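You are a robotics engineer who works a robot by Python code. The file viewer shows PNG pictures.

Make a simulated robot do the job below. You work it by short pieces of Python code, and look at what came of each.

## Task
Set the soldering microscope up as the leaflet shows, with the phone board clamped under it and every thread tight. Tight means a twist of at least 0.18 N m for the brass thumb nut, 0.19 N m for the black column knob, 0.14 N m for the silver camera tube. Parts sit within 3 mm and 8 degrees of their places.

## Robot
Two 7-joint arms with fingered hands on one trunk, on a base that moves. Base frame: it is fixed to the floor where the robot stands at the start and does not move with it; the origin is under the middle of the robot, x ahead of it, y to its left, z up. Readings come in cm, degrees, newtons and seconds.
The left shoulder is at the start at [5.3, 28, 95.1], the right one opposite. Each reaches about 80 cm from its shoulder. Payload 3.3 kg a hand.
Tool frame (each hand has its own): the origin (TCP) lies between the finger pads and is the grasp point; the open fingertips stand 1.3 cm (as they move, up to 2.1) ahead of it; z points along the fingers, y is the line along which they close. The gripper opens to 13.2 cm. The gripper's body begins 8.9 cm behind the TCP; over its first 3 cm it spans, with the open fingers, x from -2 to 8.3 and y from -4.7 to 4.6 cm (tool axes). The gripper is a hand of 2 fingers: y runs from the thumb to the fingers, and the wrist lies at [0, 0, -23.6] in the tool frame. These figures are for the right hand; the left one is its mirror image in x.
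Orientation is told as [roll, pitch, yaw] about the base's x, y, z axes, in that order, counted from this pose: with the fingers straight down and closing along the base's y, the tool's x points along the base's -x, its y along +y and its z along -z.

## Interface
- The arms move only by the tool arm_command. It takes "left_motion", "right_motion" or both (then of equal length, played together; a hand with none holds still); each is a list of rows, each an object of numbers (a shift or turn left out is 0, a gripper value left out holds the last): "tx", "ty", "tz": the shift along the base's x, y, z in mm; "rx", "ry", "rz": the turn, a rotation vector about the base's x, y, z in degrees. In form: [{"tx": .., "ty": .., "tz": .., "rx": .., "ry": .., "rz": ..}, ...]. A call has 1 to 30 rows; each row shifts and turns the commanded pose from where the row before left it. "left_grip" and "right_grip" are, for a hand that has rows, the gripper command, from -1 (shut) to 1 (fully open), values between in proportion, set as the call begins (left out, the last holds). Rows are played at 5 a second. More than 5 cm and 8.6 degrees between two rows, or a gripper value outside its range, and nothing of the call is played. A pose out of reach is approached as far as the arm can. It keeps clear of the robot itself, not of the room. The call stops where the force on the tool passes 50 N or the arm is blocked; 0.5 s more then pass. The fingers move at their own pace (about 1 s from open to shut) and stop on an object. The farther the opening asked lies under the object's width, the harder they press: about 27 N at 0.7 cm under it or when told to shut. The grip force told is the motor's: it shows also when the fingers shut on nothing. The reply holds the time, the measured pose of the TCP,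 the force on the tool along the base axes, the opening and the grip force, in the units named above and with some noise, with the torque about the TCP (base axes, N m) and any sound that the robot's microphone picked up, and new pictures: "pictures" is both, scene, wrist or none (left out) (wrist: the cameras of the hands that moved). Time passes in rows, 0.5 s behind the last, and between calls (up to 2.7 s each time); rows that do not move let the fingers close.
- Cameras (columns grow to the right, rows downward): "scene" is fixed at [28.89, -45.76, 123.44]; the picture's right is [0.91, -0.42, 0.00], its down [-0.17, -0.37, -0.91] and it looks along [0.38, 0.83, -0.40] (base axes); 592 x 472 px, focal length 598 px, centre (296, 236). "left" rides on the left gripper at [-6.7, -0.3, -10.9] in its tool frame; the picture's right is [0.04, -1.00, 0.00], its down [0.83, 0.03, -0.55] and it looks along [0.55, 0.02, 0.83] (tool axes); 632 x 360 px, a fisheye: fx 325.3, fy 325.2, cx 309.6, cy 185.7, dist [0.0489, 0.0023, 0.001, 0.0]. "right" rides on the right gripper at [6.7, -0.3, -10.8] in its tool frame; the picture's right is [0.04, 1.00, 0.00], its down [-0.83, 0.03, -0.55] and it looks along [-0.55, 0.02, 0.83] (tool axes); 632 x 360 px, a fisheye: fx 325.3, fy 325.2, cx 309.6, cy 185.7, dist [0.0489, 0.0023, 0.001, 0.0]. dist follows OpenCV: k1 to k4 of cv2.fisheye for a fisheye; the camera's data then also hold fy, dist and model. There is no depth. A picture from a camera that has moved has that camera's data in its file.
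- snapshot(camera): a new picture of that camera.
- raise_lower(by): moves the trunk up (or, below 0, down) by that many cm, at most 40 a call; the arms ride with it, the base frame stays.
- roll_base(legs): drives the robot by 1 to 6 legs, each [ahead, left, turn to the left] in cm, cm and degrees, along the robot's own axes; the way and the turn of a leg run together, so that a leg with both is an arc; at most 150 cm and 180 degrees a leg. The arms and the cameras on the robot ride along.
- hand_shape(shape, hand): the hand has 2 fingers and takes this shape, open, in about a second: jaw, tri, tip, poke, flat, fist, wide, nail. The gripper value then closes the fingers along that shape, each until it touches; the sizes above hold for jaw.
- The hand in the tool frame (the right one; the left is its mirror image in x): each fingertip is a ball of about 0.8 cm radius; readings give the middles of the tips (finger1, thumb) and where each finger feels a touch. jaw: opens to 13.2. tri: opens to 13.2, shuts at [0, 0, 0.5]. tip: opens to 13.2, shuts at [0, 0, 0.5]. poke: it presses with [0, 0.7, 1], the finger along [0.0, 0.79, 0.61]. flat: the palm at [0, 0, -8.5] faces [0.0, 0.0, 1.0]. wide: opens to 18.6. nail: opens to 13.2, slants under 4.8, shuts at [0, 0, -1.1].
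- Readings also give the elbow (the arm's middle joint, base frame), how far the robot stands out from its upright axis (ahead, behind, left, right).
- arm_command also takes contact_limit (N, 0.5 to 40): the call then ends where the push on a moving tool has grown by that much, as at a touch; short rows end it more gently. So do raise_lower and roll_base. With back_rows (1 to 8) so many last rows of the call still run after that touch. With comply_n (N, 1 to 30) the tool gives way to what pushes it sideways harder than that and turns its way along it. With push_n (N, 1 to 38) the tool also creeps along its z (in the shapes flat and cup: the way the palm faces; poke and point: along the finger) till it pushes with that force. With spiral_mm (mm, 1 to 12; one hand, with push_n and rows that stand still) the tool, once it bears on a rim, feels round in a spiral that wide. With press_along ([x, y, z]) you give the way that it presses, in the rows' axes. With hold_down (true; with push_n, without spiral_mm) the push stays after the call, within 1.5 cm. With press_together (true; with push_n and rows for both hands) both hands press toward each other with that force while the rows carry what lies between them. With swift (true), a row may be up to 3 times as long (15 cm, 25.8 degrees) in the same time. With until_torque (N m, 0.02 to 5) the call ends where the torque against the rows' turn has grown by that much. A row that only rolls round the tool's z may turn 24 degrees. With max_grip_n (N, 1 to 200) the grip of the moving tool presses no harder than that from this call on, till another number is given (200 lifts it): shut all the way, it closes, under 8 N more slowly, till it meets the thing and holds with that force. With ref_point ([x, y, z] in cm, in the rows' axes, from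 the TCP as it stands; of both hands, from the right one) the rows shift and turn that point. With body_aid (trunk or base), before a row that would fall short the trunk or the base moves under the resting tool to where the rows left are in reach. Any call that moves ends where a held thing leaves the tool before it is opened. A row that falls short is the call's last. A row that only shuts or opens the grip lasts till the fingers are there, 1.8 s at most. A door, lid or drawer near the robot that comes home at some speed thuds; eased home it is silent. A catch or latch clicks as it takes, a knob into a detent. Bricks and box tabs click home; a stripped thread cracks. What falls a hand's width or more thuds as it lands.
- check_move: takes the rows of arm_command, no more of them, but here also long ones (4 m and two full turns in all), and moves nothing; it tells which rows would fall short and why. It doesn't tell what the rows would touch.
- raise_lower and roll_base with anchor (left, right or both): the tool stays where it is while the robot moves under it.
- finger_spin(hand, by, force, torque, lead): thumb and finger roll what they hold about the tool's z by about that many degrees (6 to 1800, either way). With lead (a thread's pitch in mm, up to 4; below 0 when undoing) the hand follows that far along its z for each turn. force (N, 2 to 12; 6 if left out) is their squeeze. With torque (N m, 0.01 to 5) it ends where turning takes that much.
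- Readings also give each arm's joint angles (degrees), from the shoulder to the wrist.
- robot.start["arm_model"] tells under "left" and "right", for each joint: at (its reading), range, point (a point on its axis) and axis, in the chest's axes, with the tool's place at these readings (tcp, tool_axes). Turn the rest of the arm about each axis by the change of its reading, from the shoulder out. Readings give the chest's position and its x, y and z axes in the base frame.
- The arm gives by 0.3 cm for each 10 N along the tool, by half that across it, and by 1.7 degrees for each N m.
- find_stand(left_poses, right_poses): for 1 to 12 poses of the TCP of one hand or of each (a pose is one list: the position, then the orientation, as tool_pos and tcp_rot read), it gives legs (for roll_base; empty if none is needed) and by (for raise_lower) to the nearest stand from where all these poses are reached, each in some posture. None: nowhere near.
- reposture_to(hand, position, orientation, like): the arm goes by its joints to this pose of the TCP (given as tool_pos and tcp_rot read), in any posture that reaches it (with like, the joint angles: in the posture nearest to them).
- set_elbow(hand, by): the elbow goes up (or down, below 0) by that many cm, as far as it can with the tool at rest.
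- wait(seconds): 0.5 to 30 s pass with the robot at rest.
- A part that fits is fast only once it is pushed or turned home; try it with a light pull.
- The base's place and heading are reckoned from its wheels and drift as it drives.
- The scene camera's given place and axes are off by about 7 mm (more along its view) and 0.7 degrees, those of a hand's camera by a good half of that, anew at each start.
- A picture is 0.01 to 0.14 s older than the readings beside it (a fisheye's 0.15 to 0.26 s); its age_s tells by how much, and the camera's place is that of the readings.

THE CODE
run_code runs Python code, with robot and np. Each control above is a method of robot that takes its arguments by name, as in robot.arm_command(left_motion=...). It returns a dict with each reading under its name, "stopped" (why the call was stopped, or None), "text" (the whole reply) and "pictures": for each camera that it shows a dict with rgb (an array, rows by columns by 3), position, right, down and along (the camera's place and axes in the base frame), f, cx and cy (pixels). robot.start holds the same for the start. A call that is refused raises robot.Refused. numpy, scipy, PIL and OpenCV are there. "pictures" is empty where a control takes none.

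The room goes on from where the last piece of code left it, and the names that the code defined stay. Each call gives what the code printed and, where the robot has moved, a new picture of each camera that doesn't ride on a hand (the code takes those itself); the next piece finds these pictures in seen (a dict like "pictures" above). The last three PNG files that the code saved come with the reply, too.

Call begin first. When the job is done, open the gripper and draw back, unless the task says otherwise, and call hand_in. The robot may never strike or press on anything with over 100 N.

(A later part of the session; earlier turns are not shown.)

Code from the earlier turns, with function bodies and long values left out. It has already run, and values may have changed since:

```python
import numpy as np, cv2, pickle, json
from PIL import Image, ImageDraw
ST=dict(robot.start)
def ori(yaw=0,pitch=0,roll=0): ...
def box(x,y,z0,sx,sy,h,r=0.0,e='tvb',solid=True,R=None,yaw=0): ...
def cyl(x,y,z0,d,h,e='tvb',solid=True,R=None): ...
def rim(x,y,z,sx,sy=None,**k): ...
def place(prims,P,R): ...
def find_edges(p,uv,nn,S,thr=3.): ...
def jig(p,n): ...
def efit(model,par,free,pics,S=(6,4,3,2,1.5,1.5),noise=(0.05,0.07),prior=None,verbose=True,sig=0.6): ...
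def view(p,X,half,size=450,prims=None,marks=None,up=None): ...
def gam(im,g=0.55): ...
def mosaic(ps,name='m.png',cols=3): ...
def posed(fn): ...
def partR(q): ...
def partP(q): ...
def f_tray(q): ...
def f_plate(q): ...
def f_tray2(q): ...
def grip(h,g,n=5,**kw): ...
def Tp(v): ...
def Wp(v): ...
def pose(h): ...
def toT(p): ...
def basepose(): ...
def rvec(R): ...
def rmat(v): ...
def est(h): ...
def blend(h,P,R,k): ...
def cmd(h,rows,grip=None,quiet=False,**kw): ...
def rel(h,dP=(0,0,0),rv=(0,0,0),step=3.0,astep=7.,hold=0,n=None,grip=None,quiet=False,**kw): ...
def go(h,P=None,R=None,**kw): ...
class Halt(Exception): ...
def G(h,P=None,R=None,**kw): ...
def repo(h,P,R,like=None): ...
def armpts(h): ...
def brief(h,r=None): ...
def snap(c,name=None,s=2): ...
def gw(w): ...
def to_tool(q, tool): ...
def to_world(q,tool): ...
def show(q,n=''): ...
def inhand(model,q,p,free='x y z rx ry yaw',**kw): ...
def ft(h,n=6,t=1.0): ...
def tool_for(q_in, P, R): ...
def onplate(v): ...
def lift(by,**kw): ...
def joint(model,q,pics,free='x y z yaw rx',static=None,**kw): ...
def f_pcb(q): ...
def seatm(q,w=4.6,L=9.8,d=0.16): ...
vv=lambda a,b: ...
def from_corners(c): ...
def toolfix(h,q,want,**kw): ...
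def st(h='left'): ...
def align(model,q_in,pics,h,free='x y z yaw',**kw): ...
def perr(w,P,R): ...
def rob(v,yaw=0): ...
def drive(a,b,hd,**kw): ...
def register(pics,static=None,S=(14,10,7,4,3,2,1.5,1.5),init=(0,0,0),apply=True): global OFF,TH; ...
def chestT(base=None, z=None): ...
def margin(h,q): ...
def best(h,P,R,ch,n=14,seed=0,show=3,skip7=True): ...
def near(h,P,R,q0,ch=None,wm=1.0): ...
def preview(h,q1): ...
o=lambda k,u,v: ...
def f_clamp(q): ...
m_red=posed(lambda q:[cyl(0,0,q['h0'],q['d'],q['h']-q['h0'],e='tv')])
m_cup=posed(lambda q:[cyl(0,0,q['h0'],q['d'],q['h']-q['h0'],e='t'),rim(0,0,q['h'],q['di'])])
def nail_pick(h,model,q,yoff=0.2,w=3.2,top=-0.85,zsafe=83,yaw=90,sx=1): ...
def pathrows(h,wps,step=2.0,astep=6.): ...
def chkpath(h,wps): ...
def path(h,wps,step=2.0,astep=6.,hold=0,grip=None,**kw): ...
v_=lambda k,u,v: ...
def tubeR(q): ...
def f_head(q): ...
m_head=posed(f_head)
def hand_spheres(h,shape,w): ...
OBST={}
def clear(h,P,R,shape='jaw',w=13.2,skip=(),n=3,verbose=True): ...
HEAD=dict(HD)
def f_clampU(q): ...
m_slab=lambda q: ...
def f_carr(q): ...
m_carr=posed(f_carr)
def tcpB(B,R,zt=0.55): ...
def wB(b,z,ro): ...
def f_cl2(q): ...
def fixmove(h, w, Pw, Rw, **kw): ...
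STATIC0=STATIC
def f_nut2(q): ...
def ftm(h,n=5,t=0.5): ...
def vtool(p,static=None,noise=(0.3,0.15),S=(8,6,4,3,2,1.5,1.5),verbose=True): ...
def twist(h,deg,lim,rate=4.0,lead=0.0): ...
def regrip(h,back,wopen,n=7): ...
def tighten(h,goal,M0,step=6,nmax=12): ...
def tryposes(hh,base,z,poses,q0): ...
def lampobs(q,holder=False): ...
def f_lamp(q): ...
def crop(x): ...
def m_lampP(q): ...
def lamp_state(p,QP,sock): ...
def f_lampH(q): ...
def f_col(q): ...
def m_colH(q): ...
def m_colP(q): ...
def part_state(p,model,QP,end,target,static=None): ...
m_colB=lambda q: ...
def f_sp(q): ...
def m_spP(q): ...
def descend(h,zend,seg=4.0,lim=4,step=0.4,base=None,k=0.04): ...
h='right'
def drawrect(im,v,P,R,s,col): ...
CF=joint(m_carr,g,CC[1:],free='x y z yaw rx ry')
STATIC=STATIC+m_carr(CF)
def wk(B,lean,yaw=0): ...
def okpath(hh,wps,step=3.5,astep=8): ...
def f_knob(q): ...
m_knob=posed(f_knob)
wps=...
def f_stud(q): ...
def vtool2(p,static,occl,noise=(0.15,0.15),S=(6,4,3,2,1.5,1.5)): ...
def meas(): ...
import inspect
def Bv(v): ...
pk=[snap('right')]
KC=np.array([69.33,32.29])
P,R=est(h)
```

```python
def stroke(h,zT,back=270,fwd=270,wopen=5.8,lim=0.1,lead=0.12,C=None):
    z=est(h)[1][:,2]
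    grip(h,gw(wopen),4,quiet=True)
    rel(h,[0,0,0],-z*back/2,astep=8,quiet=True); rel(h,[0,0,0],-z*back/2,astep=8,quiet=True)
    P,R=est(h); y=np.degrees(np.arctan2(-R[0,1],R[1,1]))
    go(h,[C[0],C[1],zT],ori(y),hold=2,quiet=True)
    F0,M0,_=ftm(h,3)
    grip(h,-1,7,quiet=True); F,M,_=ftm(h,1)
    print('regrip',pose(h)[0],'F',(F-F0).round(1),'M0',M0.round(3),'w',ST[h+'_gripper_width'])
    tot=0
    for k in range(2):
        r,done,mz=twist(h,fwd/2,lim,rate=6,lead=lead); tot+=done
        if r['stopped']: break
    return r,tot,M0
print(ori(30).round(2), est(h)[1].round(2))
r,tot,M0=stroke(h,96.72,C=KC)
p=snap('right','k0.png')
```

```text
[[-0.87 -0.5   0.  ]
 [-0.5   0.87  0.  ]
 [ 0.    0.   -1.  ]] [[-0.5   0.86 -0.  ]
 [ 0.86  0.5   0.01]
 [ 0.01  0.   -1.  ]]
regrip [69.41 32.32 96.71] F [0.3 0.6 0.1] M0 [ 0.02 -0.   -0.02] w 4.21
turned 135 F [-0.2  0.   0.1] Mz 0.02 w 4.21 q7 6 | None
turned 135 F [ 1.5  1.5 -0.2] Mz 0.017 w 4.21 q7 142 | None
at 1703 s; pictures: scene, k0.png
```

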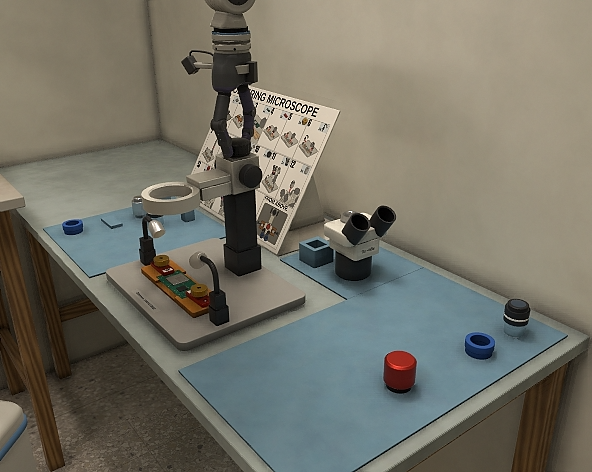

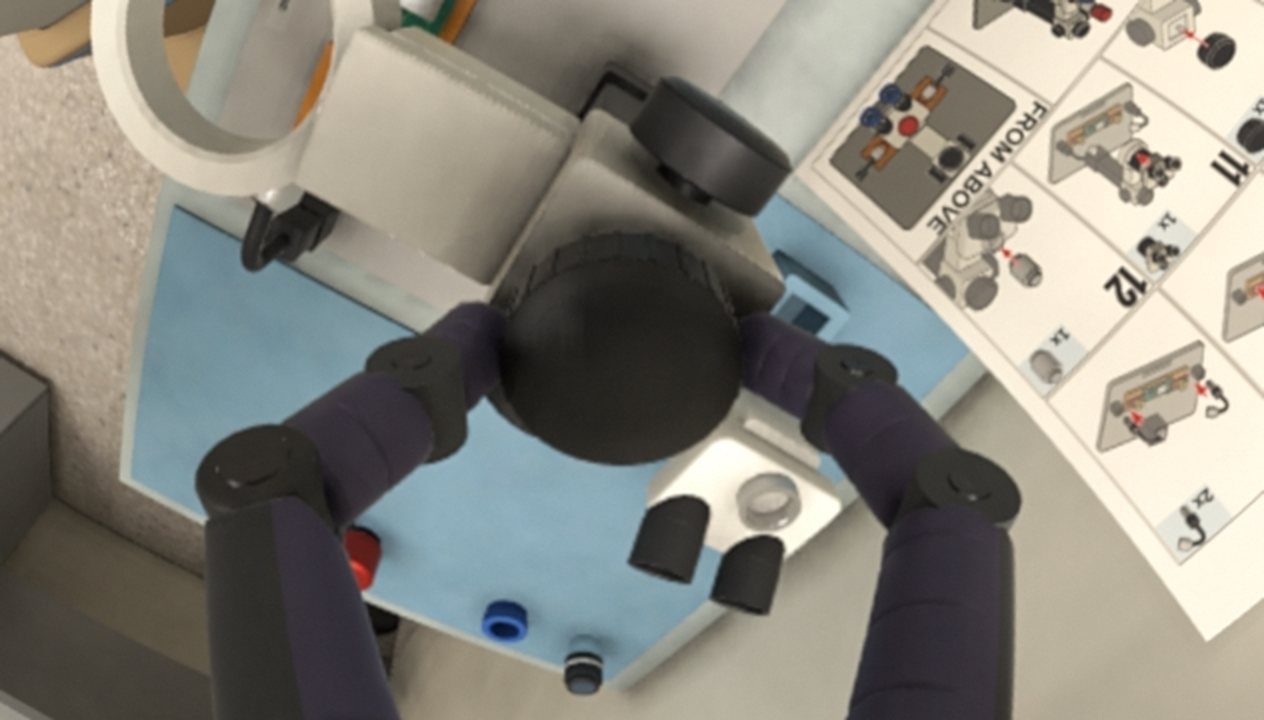

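```python
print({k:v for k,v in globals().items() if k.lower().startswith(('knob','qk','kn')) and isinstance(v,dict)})
pp=[p]
for i in range(3):
    r,tot,M0=stroke(h,96.66,C=KC)
    pp.append(snap('right'))
    print(pose(h)[0])
    if r['stopped']: break
mosaic([view(q,[69.3,32.35,96.0],4,400) for q in pp],'k1.png')
```

```text
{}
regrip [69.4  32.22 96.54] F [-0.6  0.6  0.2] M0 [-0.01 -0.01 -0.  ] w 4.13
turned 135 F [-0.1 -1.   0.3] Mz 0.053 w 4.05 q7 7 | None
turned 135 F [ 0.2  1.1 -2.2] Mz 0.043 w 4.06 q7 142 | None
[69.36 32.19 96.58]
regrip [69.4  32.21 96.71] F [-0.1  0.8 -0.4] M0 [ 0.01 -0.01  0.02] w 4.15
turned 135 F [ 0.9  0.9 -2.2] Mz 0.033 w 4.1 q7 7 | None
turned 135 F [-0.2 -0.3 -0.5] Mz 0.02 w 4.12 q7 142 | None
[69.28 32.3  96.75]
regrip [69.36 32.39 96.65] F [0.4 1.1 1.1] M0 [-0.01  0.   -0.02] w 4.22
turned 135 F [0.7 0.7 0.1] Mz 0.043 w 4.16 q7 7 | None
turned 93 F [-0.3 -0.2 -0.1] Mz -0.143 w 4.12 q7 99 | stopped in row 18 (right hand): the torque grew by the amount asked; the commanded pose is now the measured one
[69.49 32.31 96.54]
at 1787 s; pictures: scene, k1.png
```

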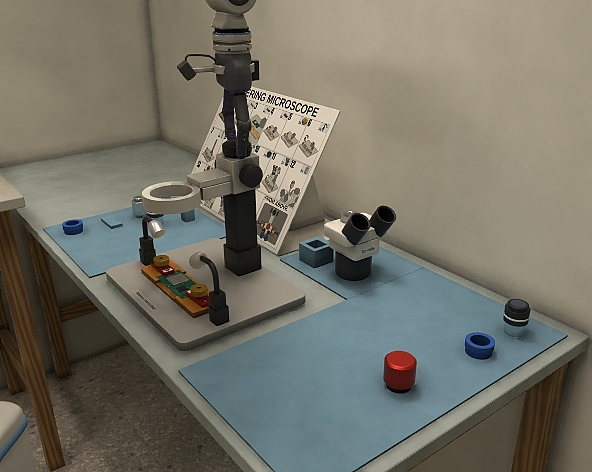

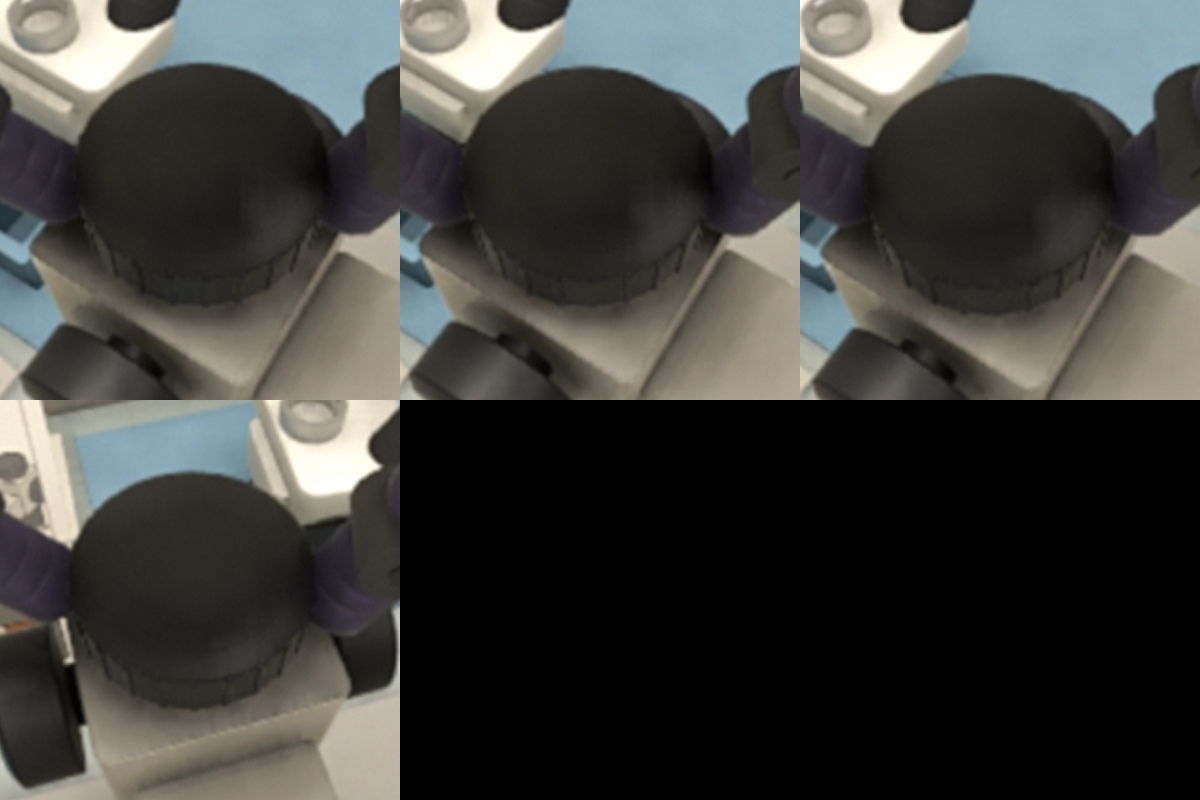

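```python
z=est(h)[1][:,2]
grip(h,gw(5.8),4,quiet=True)
rel(h,[0,0,0],-z*110,astep=8,quiet=True)
P,R=est(h); y=np.degrees(np.arctan2(-R[0,1],R[1,1])); print(y)
go(h,[69.38,32.30,96.56],ori(y),hold=3)
F0,M0,sd=ftm(h,8); print(F0,M0,sd)
p0=snap('right')
grip(h,-1,7,max_grip_n=200); F,M,_=ftm(h,3); print((F-F0).round(1),(M-M0).round(3))
mz=tighten(h,0.25,M0,step=5,nmax=6)
p=snap('right','k0.png')
```

```text
92.45423569069185
r P=[69.31 32.22 96.73] rpy=[ 0.1  0.1 92.5] w=5.74 g=0.0 F=[-0.1  0.1  0.2] M=[-0.01 -0.02 -0.01] q=[103, 36, -124, 76, -67, 16, -7]
[-0.05  0.06  0.  ] [ 0.01 -0.    0.  ] [0.01 0.01 0.03]
r P=[69.39 32.26 96.5 ] rpy=[ 0.   0.1 92.9] w=4.23 g=27.2 F=[ 0.5 -0.2  0.1] M=[-0.01 -0.02  0.14] q=[103, 36, -124, 76, -67, 16, -8] | right_touch: [[-0.06, 2.46, 0.56], [0.12, -2.41, 0.39]]
[ 0.5 -0.   0.1] [-0.02  0.03  0.15]
5 Mz 0.289 F [ 1.9  0.6 -0.2] w 4.23 q7 -3 []
at 1805 s; pictures: scene, k0.png
```

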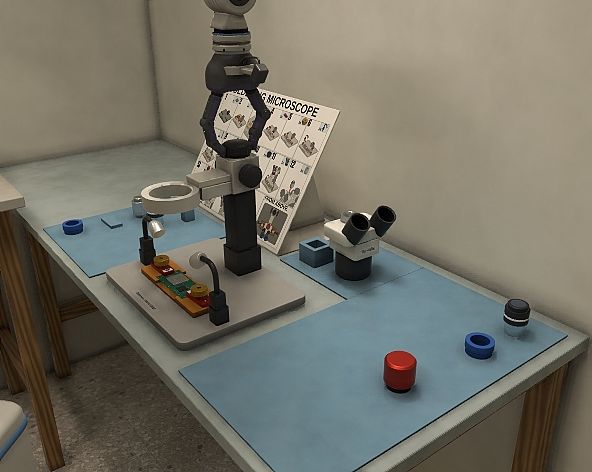

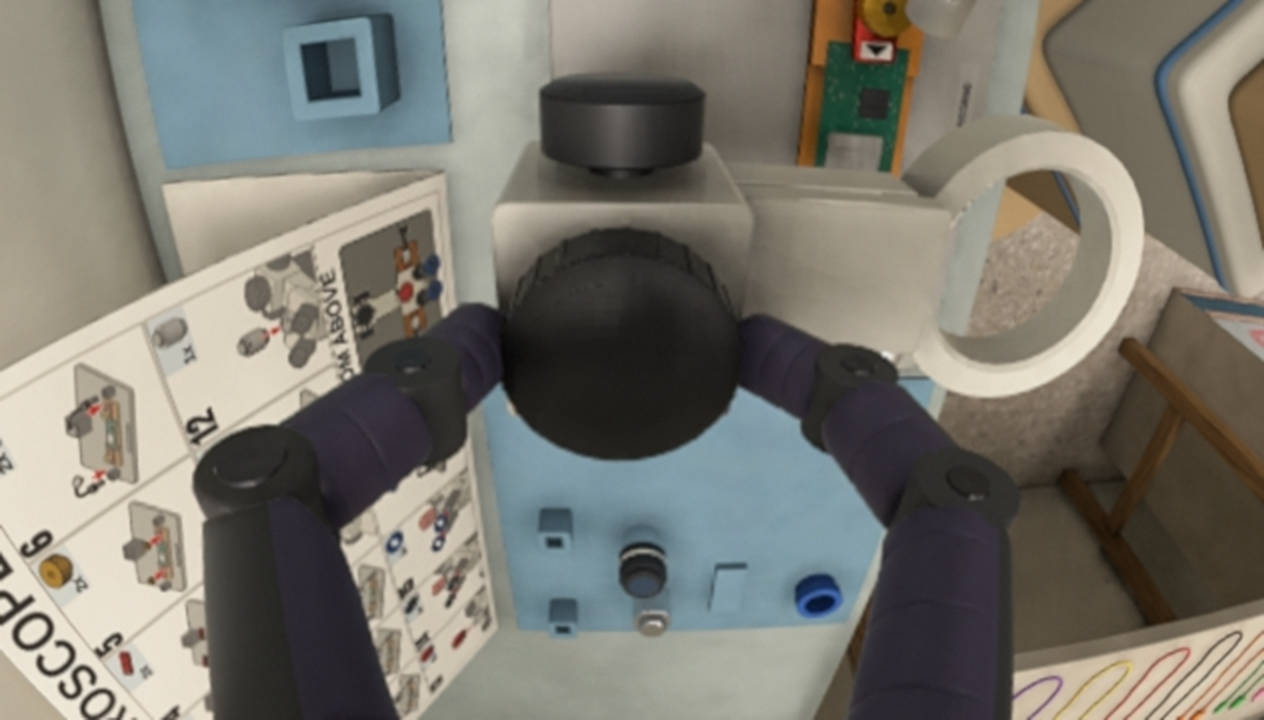

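```python
F,M,sd=ftm(h,10); z=est(h)[1][:,2]
print(F.round(2),(M-M0).round(3),sd.round(3),'Mz',-(M-M0)@z, ST['right_touch'],ST['right_fingertips'])
p=snap('right')
mosaic([view(q,[69.3,32.35,96.0],4,600) for q in (p0,p)],'k1.png')
im=Image.open('k1.png'); im=Image.fromarray((255*(np.asarray(im)/255.)**0.55).astype('uint8')); im.save('k1.png')
```

```text
[ 2.09  0.47 -0.02] [-0.01 -0.01  0.29] [0.02 0.01 0.02] Mz 0.2867132459830617 [[0.02, 2.38, 0.51], [0.01, -2.37, 0.37]] [[-0.02, 2.81, 0.48], [-0.02, -2.89, 0.41]]
at 1810 s; pictures: scene, k1.png
```

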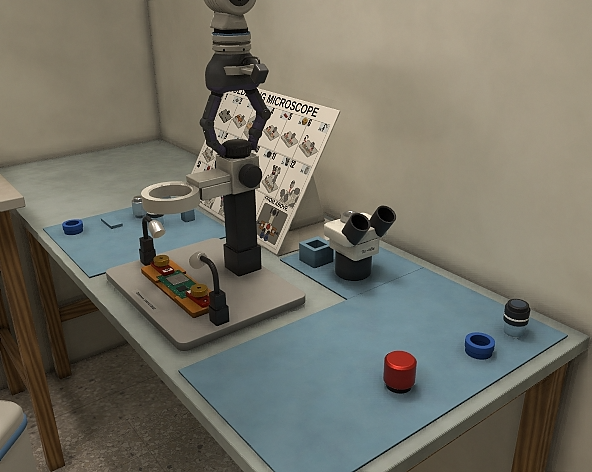

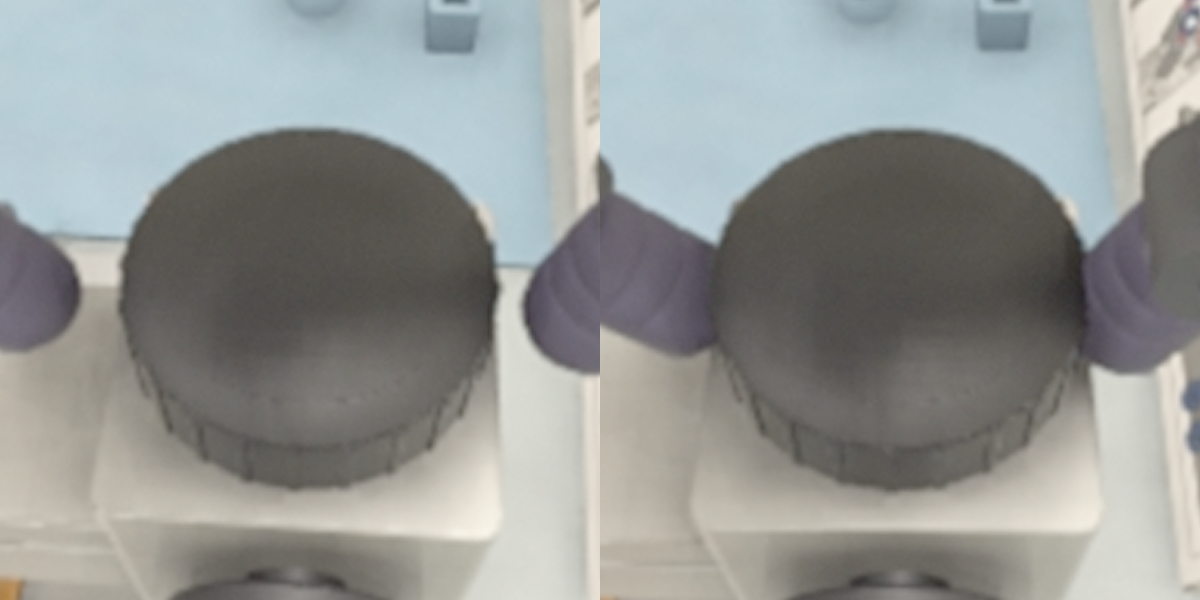

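```python
grip(h,gw(6.5),5)
rel(h,[0,0,6],step=1.5,hold=1)
print(OBST.keys()); print(OBST['carrier'] if not callable(OBST['carrier']) else '')
print(CF); print(HEAD); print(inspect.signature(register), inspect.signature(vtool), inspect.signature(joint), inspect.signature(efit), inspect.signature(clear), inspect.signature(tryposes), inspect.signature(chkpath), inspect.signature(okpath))
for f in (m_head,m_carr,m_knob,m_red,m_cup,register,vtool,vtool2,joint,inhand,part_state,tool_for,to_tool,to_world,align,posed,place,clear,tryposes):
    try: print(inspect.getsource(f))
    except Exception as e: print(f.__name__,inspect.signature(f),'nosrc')
```

```text
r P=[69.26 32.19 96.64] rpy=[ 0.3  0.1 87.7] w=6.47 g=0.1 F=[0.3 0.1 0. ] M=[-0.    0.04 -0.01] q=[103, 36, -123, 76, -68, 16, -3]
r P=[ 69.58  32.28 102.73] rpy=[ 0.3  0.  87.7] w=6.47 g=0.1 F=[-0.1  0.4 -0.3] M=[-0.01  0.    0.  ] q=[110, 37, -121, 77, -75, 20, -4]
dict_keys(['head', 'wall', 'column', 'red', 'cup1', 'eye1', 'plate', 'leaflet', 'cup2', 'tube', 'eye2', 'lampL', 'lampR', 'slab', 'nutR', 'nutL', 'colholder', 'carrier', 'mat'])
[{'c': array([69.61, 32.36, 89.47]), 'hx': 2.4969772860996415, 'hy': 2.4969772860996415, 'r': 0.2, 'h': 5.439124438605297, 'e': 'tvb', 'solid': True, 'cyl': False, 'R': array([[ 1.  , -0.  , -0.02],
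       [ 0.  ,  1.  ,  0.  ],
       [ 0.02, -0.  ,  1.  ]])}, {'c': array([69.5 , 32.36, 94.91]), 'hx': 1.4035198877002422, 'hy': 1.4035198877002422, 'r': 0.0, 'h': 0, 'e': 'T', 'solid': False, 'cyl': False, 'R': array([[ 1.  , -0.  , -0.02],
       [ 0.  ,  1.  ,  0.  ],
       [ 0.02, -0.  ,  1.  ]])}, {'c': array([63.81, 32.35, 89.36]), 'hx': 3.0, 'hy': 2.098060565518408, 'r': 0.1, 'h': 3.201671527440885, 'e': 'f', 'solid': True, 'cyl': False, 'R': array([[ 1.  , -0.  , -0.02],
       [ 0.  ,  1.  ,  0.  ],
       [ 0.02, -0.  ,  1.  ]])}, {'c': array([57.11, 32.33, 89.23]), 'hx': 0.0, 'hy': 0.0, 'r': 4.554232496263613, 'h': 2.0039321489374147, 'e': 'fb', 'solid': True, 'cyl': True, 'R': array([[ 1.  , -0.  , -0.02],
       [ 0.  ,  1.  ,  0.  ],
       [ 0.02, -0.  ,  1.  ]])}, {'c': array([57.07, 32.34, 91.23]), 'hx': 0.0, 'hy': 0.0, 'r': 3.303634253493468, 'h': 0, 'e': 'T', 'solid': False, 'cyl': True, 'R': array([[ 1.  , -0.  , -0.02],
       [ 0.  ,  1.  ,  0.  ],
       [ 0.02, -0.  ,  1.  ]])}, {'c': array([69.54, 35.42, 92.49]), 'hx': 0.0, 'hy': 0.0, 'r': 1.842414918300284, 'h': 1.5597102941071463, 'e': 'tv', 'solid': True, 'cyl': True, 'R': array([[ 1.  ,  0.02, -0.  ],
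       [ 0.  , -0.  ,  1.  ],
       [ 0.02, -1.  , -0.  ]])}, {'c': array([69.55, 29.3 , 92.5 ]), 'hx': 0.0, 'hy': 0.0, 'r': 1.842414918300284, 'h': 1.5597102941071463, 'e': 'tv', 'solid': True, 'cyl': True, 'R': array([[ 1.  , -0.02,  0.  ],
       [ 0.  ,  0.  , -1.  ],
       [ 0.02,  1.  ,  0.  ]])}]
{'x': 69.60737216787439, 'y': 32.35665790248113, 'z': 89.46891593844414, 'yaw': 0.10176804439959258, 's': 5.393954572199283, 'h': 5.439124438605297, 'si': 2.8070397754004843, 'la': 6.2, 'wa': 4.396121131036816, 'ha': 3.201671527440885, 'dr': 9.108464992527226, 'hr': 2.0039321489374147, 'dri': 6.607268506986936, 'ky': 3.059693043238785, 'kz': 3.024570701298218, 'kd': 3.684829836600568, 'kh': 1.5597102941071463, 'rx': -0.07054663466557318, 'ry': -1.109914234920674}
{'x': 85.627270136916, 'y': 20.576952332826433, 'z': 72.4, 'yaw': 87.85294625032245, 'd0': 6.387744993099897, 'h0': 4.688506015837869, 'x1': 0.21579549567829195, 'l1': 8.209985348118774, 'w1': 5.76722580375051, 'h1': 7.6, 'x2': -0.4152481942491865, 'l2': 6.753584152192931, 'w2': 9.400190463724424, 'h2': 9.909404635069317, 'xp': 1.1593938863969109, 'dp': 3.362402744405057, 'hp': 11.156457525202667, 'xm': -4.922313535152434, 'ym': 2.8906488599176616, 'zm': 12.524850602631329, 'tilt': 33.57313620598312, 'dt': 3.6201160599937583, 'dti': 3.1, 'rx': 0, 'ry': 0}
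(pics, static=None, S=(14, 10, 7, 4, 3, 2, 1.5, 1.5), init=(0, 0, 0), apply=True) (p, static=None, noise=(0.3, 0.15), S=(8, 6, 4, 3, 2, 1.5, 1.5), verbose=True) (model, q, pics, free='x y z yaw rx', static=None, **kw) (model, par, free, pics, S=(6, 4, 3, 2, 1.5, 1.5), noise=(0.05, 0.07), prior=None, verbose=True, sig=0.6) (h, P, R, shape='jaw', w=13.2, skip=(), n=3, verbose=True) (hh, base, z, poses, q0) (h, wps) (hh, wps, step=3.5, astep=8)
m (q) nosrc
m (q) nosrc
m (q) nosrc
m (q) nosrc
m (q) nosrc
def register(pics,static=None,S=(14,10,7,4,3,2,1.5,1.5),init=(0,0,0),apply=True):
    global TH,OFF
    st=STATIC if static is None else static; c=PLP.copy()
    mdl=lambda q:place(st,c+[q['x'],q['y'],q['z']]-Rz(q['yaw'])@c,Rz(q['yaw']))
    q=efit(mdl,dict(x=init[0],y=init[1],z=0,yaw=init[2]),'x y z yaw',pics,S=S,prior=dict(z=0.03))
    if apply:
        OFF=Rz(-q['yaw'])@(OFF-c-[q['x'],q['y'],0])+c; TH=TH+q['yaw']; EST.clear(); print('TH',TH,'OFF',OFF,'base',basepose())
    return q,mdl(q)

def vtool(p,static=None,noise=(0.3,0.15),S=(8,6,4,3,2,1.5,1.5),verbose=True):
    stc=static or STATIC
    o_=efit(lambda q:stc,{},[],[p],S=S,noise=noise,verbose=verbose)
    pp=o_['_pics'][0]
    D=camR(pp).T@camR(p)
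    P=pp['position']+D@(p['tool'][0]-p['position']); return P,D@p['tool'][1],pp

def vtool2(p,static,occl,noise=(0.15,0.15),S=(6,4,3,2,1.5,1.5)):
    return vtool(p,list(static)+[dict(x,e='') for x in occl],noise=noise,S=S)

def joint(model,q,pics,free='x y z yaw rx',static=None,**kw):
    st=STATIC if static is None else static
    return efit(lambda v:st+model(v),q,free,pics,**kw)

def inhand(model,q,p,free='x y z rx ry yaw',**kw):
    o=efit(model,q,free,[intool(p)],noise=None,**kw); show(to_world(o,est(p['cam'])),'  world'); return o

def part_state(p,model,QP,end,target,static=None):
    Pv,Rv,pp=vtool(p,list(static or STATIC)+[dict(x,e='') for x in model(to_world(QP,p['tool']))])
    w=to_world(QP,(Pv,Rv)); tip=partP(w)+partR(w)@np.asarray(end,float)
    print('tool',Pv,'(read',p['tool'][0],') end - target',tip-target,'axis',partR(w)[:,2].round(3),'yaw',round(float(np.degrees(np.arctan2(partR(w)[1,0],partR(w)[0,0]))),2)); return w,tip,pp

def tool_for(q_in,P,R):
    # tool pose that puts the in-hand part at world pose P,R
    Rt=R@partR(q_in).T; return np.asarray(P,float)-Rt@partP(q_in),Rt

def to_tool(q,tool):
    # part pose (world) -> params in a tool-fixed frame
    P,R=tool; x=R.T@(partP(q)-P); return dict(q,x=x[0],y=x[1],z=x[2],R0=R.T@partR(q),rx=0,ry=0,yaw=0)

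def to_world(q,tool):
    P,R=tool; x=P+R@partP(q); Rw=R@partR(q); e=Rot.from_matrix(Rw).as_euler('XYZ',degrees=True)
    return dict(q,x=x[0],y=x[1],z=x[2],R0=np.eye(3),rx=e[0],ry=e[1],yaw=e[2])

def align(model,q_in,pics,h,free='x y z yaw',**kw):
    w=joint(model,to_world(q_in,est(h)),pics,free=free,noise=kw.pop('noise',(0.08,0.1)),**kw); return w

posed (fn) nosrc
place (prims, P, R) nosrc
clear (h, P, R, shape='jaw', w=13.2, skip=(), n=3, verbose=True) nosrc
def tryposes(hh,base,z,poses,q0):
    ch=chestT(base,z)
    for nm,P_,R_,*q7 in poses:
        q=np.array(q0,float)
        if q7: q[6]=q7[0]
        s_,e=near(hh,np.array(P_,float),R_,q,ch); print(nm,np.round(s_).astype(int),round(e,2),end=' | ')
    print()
at 1814 s; pictures: scene
```

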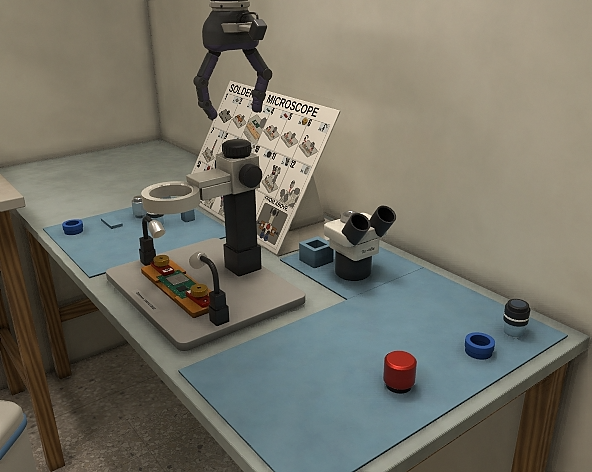

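```python
OBST['knob']=[cyl([69.45,32.35,94.9],2.45,2.2)] if 'cyl' in globals() else []
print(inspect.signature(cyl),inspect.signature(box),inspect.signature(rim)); print(OBST['knob'])
print(ori(90,-45).round(2)); print(ori(0,-30).round(2)); print(ori(0,0,20).round(2))
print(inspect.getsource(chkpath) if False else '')
wps=[([69.4,21,103],ori(90,-20)),([69.4,21,97],ori(90,-45))]
print(chkpath(h,wps))
for P_,R_ in wps: clear(h,P_,R_,'jaw',6.5)
```

```text
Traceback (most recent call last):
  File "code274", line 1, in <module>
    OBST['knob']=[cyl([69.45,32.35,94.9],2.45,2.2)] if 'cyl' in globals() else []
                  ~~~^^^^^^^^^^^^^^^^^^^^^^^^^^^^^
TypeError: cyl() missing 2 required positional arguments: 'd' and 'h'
at 1814 s; pictures: none, as the robot has not moved
```

```python
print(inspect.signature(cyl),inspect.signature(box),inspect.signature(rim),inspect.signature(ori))
print(ori(90,-45).round(2)); print(ori(0,-30).round(2)); print(ori(0,0,20).round(2))
for P_ in m_head(HEAD): print({k:(np.round(v,2).tolist() if isinstance(v,(np.ndarray,float)) else v) for k,v in P_.items()})
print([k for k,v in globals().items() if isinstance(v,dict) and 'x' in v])
wps=[([69.4,21,103],ori(90,-20)),([69.4,21,97],ori(90,-45))]
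print(chkpath(h,wps))
for P_,R_ in wps: clear(h,P_,R_,'jaw',6.5)
```

```text
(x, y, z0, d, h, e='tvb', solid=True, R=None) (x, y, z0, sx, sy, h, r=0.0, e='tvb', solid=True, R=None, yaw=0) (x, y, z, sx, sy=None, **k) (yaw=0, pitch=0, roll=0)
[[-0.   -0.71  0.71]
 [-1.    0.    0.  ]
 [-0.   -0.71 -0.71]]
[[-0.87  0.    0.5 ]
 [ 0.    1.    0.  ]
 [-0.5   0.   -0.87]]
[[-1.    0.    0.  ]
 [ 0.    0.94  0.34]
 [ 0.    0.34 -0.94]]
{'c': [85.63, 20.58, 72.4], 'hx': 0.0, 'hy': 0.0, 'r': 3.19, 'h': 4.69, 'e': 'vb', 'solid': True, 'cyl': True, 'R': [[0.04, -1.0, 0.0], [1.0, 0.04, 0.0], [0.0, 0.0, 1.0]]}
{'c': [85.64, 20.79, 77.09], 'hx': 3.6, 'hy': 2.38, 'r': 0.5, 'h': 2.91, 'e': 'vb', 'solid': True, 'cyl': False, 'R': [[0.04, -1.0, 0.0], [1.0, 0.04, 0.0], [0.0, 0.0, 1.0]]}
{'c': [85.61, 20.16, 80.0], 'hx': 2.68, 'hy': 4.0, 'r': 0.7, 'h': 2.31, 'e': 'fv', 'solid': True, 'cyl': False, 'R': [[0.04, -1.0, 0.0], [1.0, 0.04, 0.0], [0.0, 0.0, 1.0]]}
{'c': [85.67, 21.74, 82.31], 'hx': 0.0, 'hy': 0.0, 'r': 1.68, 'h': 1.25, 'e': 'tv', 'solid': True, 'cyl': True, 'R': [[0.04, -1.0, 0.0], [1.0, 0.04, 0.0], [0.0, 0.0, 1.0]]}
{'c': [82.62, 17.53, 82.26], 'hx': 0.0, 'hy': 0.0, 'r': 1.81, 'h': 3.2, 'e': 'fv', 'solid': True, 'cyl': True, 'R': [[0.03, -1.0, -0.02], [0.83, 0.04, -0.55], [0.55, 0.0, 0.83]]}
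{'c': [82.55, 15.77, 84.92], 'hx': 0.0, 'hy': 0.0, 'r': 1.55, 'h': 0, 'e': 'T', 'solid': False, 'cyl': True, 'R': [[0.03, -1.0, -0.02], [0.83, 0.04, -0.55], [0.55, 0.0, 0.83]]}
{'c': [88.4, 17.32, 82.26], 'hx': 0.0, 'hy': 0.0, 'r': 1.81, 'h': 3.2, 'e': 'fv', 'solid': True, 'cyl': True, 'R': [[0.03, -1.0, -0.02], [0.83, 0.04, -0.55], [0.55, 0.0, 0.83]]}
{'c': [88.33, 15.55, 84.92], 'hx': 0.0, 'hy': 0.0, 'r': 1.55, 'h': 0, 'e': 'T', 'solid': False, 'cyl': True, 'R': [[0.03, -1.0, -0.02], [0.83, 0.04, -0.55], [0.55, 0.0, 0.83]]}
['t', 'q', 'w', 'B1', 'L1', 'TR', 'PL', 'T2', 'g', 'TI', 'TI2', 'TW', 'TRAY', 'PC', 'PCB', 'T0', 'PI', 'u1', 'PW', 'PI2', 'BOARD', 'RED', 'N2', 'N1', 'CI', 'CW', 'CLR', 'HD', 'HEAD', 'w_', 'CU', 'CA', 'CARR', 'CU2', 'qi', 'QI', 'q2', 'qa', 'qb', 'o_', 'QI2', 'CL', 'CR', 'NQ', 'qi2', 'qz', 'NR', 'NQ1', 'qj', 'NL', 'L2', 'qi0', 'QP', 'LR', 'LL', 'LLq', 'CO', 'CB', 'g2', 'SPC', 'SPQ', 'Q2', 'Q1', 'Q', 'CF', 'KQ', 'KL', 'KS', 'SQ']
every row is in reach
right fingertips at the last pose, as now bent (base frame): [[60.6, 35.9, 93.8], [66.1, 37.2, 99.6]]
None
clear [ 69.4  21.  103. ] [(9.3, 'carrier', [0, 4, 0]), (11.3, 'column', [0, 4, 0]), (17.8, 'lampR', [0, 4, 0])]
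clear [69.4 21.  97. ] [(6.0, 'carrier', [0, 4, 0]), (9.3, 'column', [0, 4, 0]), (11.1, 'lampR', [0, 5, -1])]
at 1814 s; pictures: scene
```

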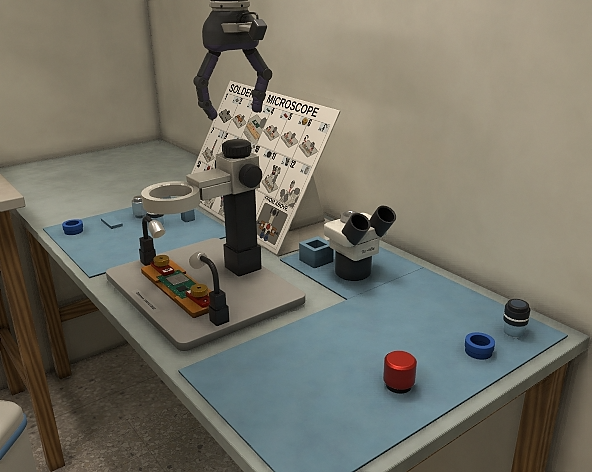

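```python
OBST['knob']=[cyl(69.45,32.35,94.9,4.9,2.3)]
print(ori(90,0,45).round(2))
wps=[([69.4,23,104],ori(90,0,20)),([69.4,23,96],ori(90,0,48))]
print(chkpath(h,wps))
for P_,R_ in wps: clear(h,P_,R_,'jaw',6.5)
path(h,wps,step=2.5,hold=2)
p=snap('right','k0.png')
mosaic([view(p,[69.45,32.35,95.0],5,800)],'k1.png')
im=Image.open('k1.png'); im=Image.fromarray((255*(np.asarray(im)/255.)**0.55).astype('uint8')); im.save('k1.png')
```

```text
[[-0.   -1.    0.  ]
 [-0.71  0.    0.71]
 [-0.71  0.   -0.71]]
every row is in reach
right fingertips at the last pose, as now bent (base frame): [[58.6, 37.9, 95.7], [66.5, 39.6, 95.7]]
None
clear [ 69.4  23.  104. ] [(9.0, 'knob', [0, -4, 0]), (10.0, 'carrier', [0, -4, 0]), (11.1, 'column', [0, -4, 0])]
clear [69.4 23.  96. ] [(4.6, 'carrier', [0, -4, 0]), (6.5, 'knob', [0, -4, 0]), (7.3, 'column', [0, -4, 0])]
r P=[69.21 22.99 96.02] rpy=[  0.2 -48.   89.3] w=6.48 g=0.0 F=[ 0.6  0.6 -0.3] M=[ 0.02 -0.   -0.03] q=[98, 90, -128, 100, -19, 22, -30]
at 1816 s; pictures: scene, k0.png, k1.png
```

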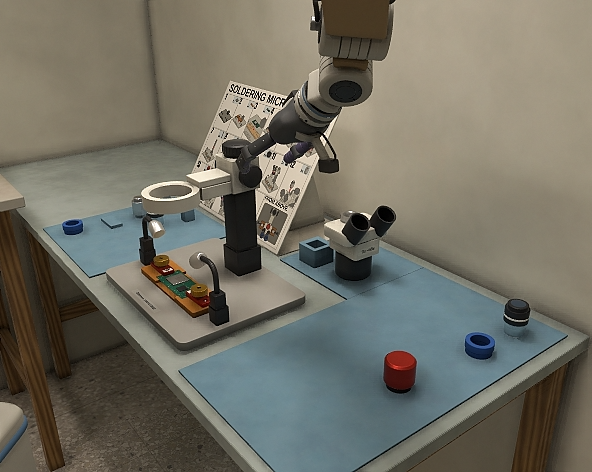

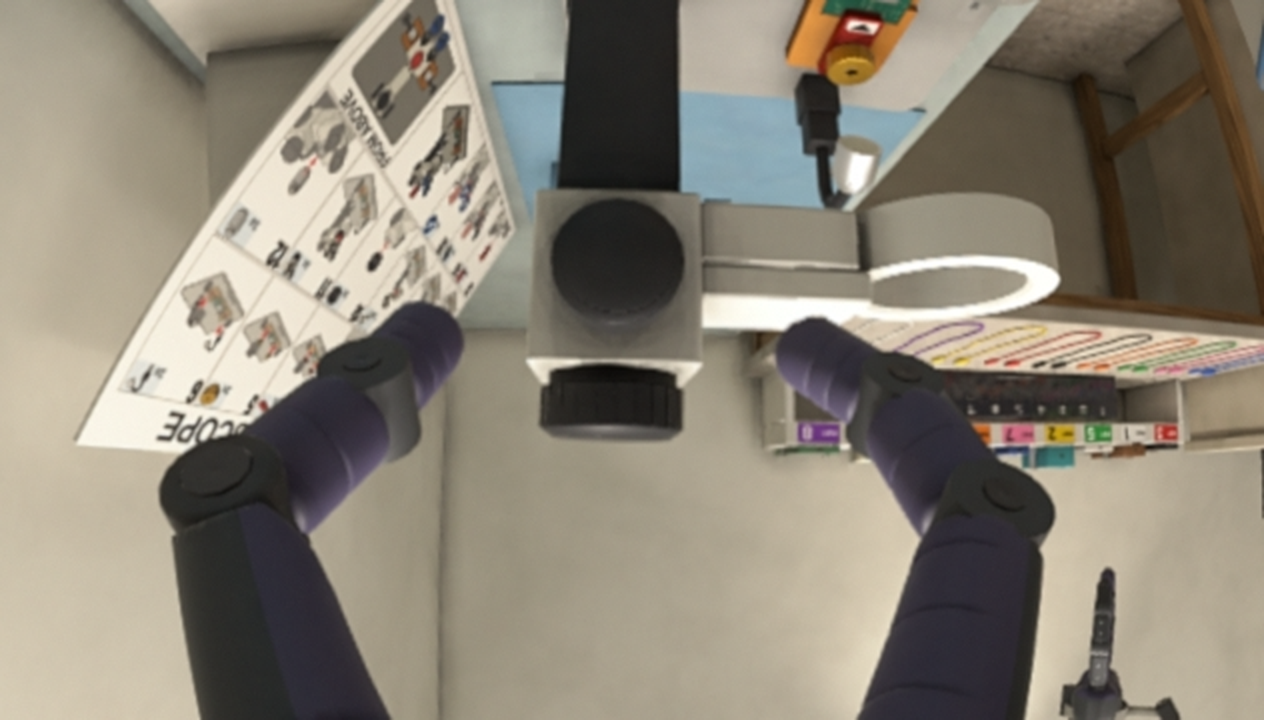

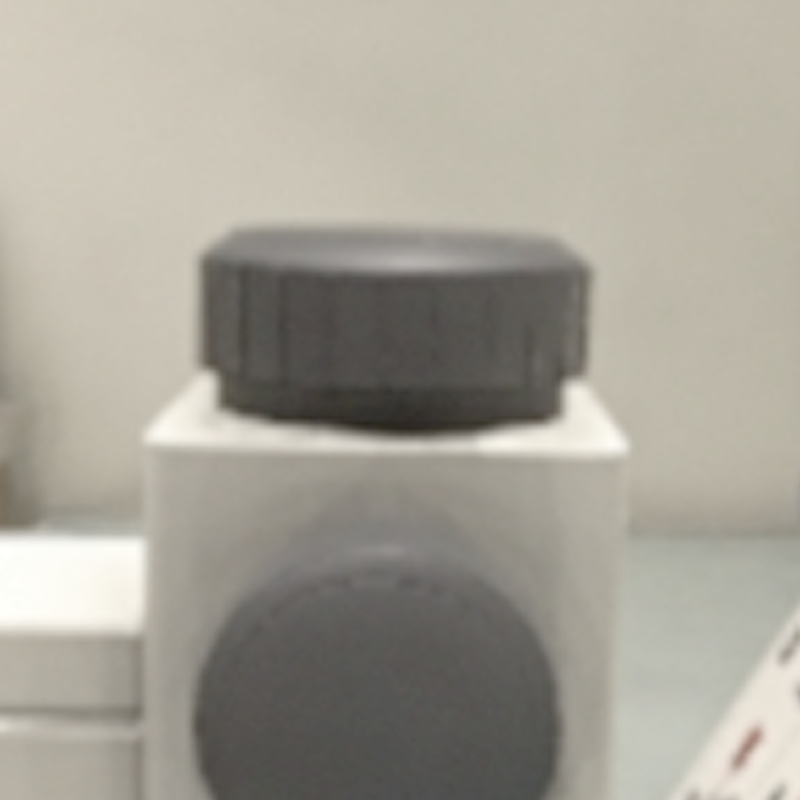

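```python
PR=[p]
def look(wps,**kw):
    ok=okpath(h,wps)
    for P_,R_ in wps[-1:]: clear(h,np.array(P_,float),R_,'jaw',ST[h+'_gripper_width'])
    assert ok, 'not reachable'
    path(h,wps,step=2.5,hold=3); return snap(h)
print(okpath(h,[([58,23,96],ori(90,0,48))]))
PR.append(look([([58,23,96.5],ori(90,0,48))]))
PR.append(look([([58,25,101],ori(90,0,20)),([58,31,99],ori(90))]))
PR.append(look([([56.5,32.3,99],ori(0))]))
PR.append(look([([56.5,33,99],ori(-50))]))
mosaic([view(q,[59,32.35,91.2],7,500) for q in PR[1:]],'k1.png')
```

```text
every row is in reach
clear [58.  23.  96.5] [(6.2, 'carrier', [0, 4, 0]), (8.3, 'knob', [0, -4, 0]), (9.1, 'column', [0, -4, 0])]
r P=[57.97 22.88 96.48] rpy=[  0.7 -48.1  89.1] w=6.48 g=0.1 F=[-0.3  0.3  0.1] M=[-0.    0.03  0.02] q=[93, 103, -127, 126, -19, 5, -32]
clear [58. 31. 99.] [(3.9, 'knob', [0, -5, -1]), (5.1, 'carrier', [0, -4, 0]), (6.2, 'column', [0, -5, -1])]
r P=[58.02 31.07 99.  ] rpy=[ 0.1  0.  89.9] w=6.48 g=0.0 F=[ 0.2 -0.1  0.1] M=[-0.01 -0.02  0.02] q=[108, 42, -115, 111, -73, 7, 23]
clear [56.5 32.3 99. ] [(6.4, 'carrier', [0, -4, 0]), (10.3, 'knob', [0, 4, 0]), (11.7, 'column', [0, 4, 0])]
r P=[56.28 32.61 98.88] rpy=[-0.1  0.1  0.2] w=6.48 g=0.0 F=[ 0.4 -0.   0. ] M=[ 0.01  0.02 -0.02] q=[108, 38, -115, 112, -72, 8, 117]
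clear [56.5 33.  99. ] [(5.3, 'carrier', [0, 4, 0]), (7.0, 'knob', [0, 5, -1]), (8.7, 'column', [0, 4, 0])]
r P=[56.55 33.07 99.15] rpy=[  0.3  -0.3 -50.1] w=6.48 g=0.2 F=[-0.2 -0.  -0.2] M=[-0.06  0.01 -0.02] q=[106, 38, -113, 110, -74, 7, 166]
at 1826 s; pictures: scene, k1.png
```

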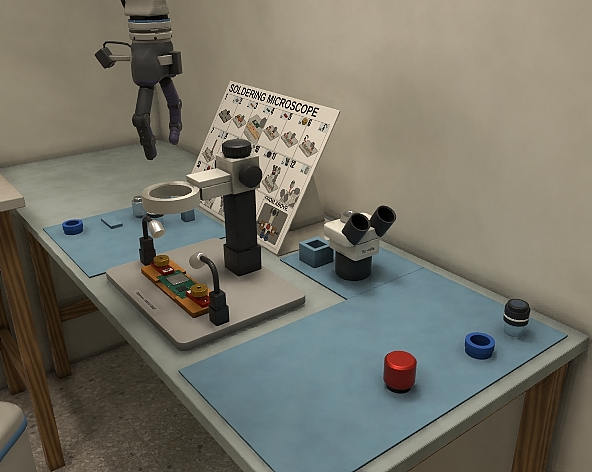

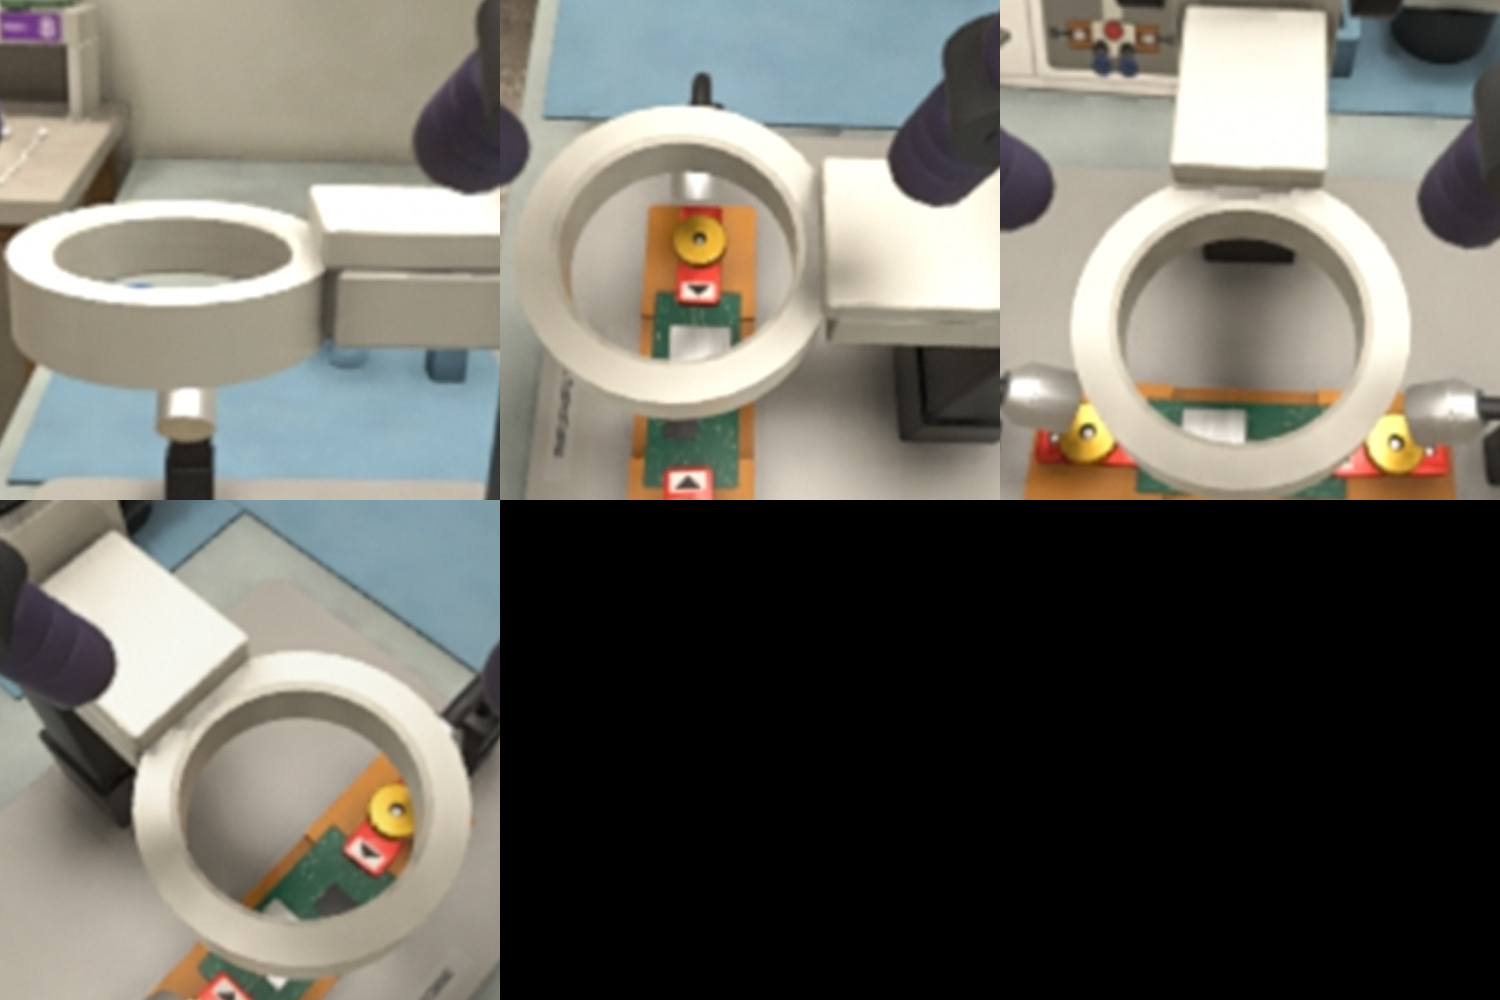

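```python
print(len(STATIC),len(STATIC0))
for i,s in enumerate(STATIC): print(i,np.round(s['c'],1),round(s['h'],1),s['e'],end=' ; ')
print()
NC=len(m_carr(CF)); STB=STATIC[:-NC]
CF2=joint(m_carr,CF,PR,free='x y z yaw rx ry la',static=STB,noise=(0.25,0.25))
print({k:round(v,2) for k,v in CF2.items() if isinstance(v,float)})
for s in m_carr(CF2): print(np.round(s['c'],2),round(s['hx']+s['r'],2))
mosaic([view(q,[61,32.35,91.2],9,500,prims=STB+m_carr(CF2)) for q in CF2['_pics']],'k1.png')
```

```text
43 15
0 [69.6 32.4 73.8] 4.5 tvb ; 1 [57.1 45.1 73.8] 2.6 tvb ; 2 [57.1 39.1 73.8] 2.5 v ; 3 [57.1 40.9 73.8] 1.2 v ; 4 [57.2 19.5 73.8] 2.6 tvb ; 5 [57.1 25.5 73.8] 2.5 v ; 6 [57.1 23.7 73.8] 1.2 v ; 7 [57.  38.9 73.8] 1.0 t ; 8 [57.1 25.7 73.8] 1.0 t ; 9 [57.  39.1 74.8] 0 T ; 10 [57.  40.9 74.8] 0 T ; 11 [57.1 25.5 74.8] 0 T ; 12 [57.1 23.7 74.8] 0 T ; 13 [57.  32.3 74.7] 0.1 t ; 14 [57.2 33.7 74.8] 0.3 t ; 15 [57.  39.1 74.8] 0.6 f ; 16 [57.  39.2 75.4] 0 T ; 17 [57.  41.  75.4] 0 T ; 18 [57.  37.  75.4] 0 T ; 19 [57.1 25.5 76.9] 0.1 tvb ; 20 [57.1 25.5 77. ] 0 T ; 21 [57.1 25.5 76. ] 0.9  ; 22 [57.1 39.1 76.9] 0.1 tvb ; 23 [57.1 39.1 77. ] 0 T ; 24 [57.1 39.1 76. ] 0.9  ; 25 [57.1 45.1 76.4] 2.3  ; 26 [57.1 45.1 78.8] 4.0  ; 27 [57.1 43.1 82.1] 2.0  ; 28 [57.1 39.5 81.2] 2.9  ; 29 [57.2 19.5 76.5] 2.3  ; 30 [57.2 19.5 78.8] 4.0  ; 31 [57.2 21.5 82.1] 2.0  ; 32 [57.1 25.1 81.2] 2.9  ; 33 [69.6 32.4 73.9] 20.9 tv ; 34 [69.6 32.4 94.9] 1.5 v ; 35 [69.6 32.4 78.3] 11.1 tvb ; 36 [69.6 32.4 89.5] 5.4 tvb ; 37 [69.5 32.4 94.9] 0 T ; 38 [63.8 32.3 89.4] 3.2 f ; 39 [57.1 32.3 89.2] 2.0 fb ; 40 [57.1 32.3 91.2] 0 T ; 41 [69.5 35.4 92.5] 1.6 tv ; 42 [69.6 29.3 92.5] 1.6 tv ; 
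x=69.537(1) y=32.369(2) z=89.436(1) yaw=-0.074(5) rx=0.525(10) ry=-0.234(7) la=5.832(4) | med 0.35px n=2176/2753 inl=0.76
{'x': 69.54, 'y': 32.37, 'z': 89.44, 'yaw': -0.07, 's': 5.39, 'h': 5.44, 'si': 2.81, 'la': 5.83, 'wa': 4.4, 'ha': 3.2, 'dr': 9.11, 'hr': 2.0, 'dri': 6.61, 'ky': 3.06, 'kz': 3.02, 'kd': 3.68, 'kh': 1.56, 'rx': 0.53, 'ry': -0.23}
[69.54 32.37 89.44] 2.7
[69.51 32.32 94.87] 1.4
[63.92 32.38 89.41] 2.92
[57.04 32.39 89.38] 4.55
[57.03 32.37 91.39] 3.3
[69.53 35.4  92.49] 1.84
[69.52 29.28 92.43] 1.84
at 1826 s; pictures: k1.png
```

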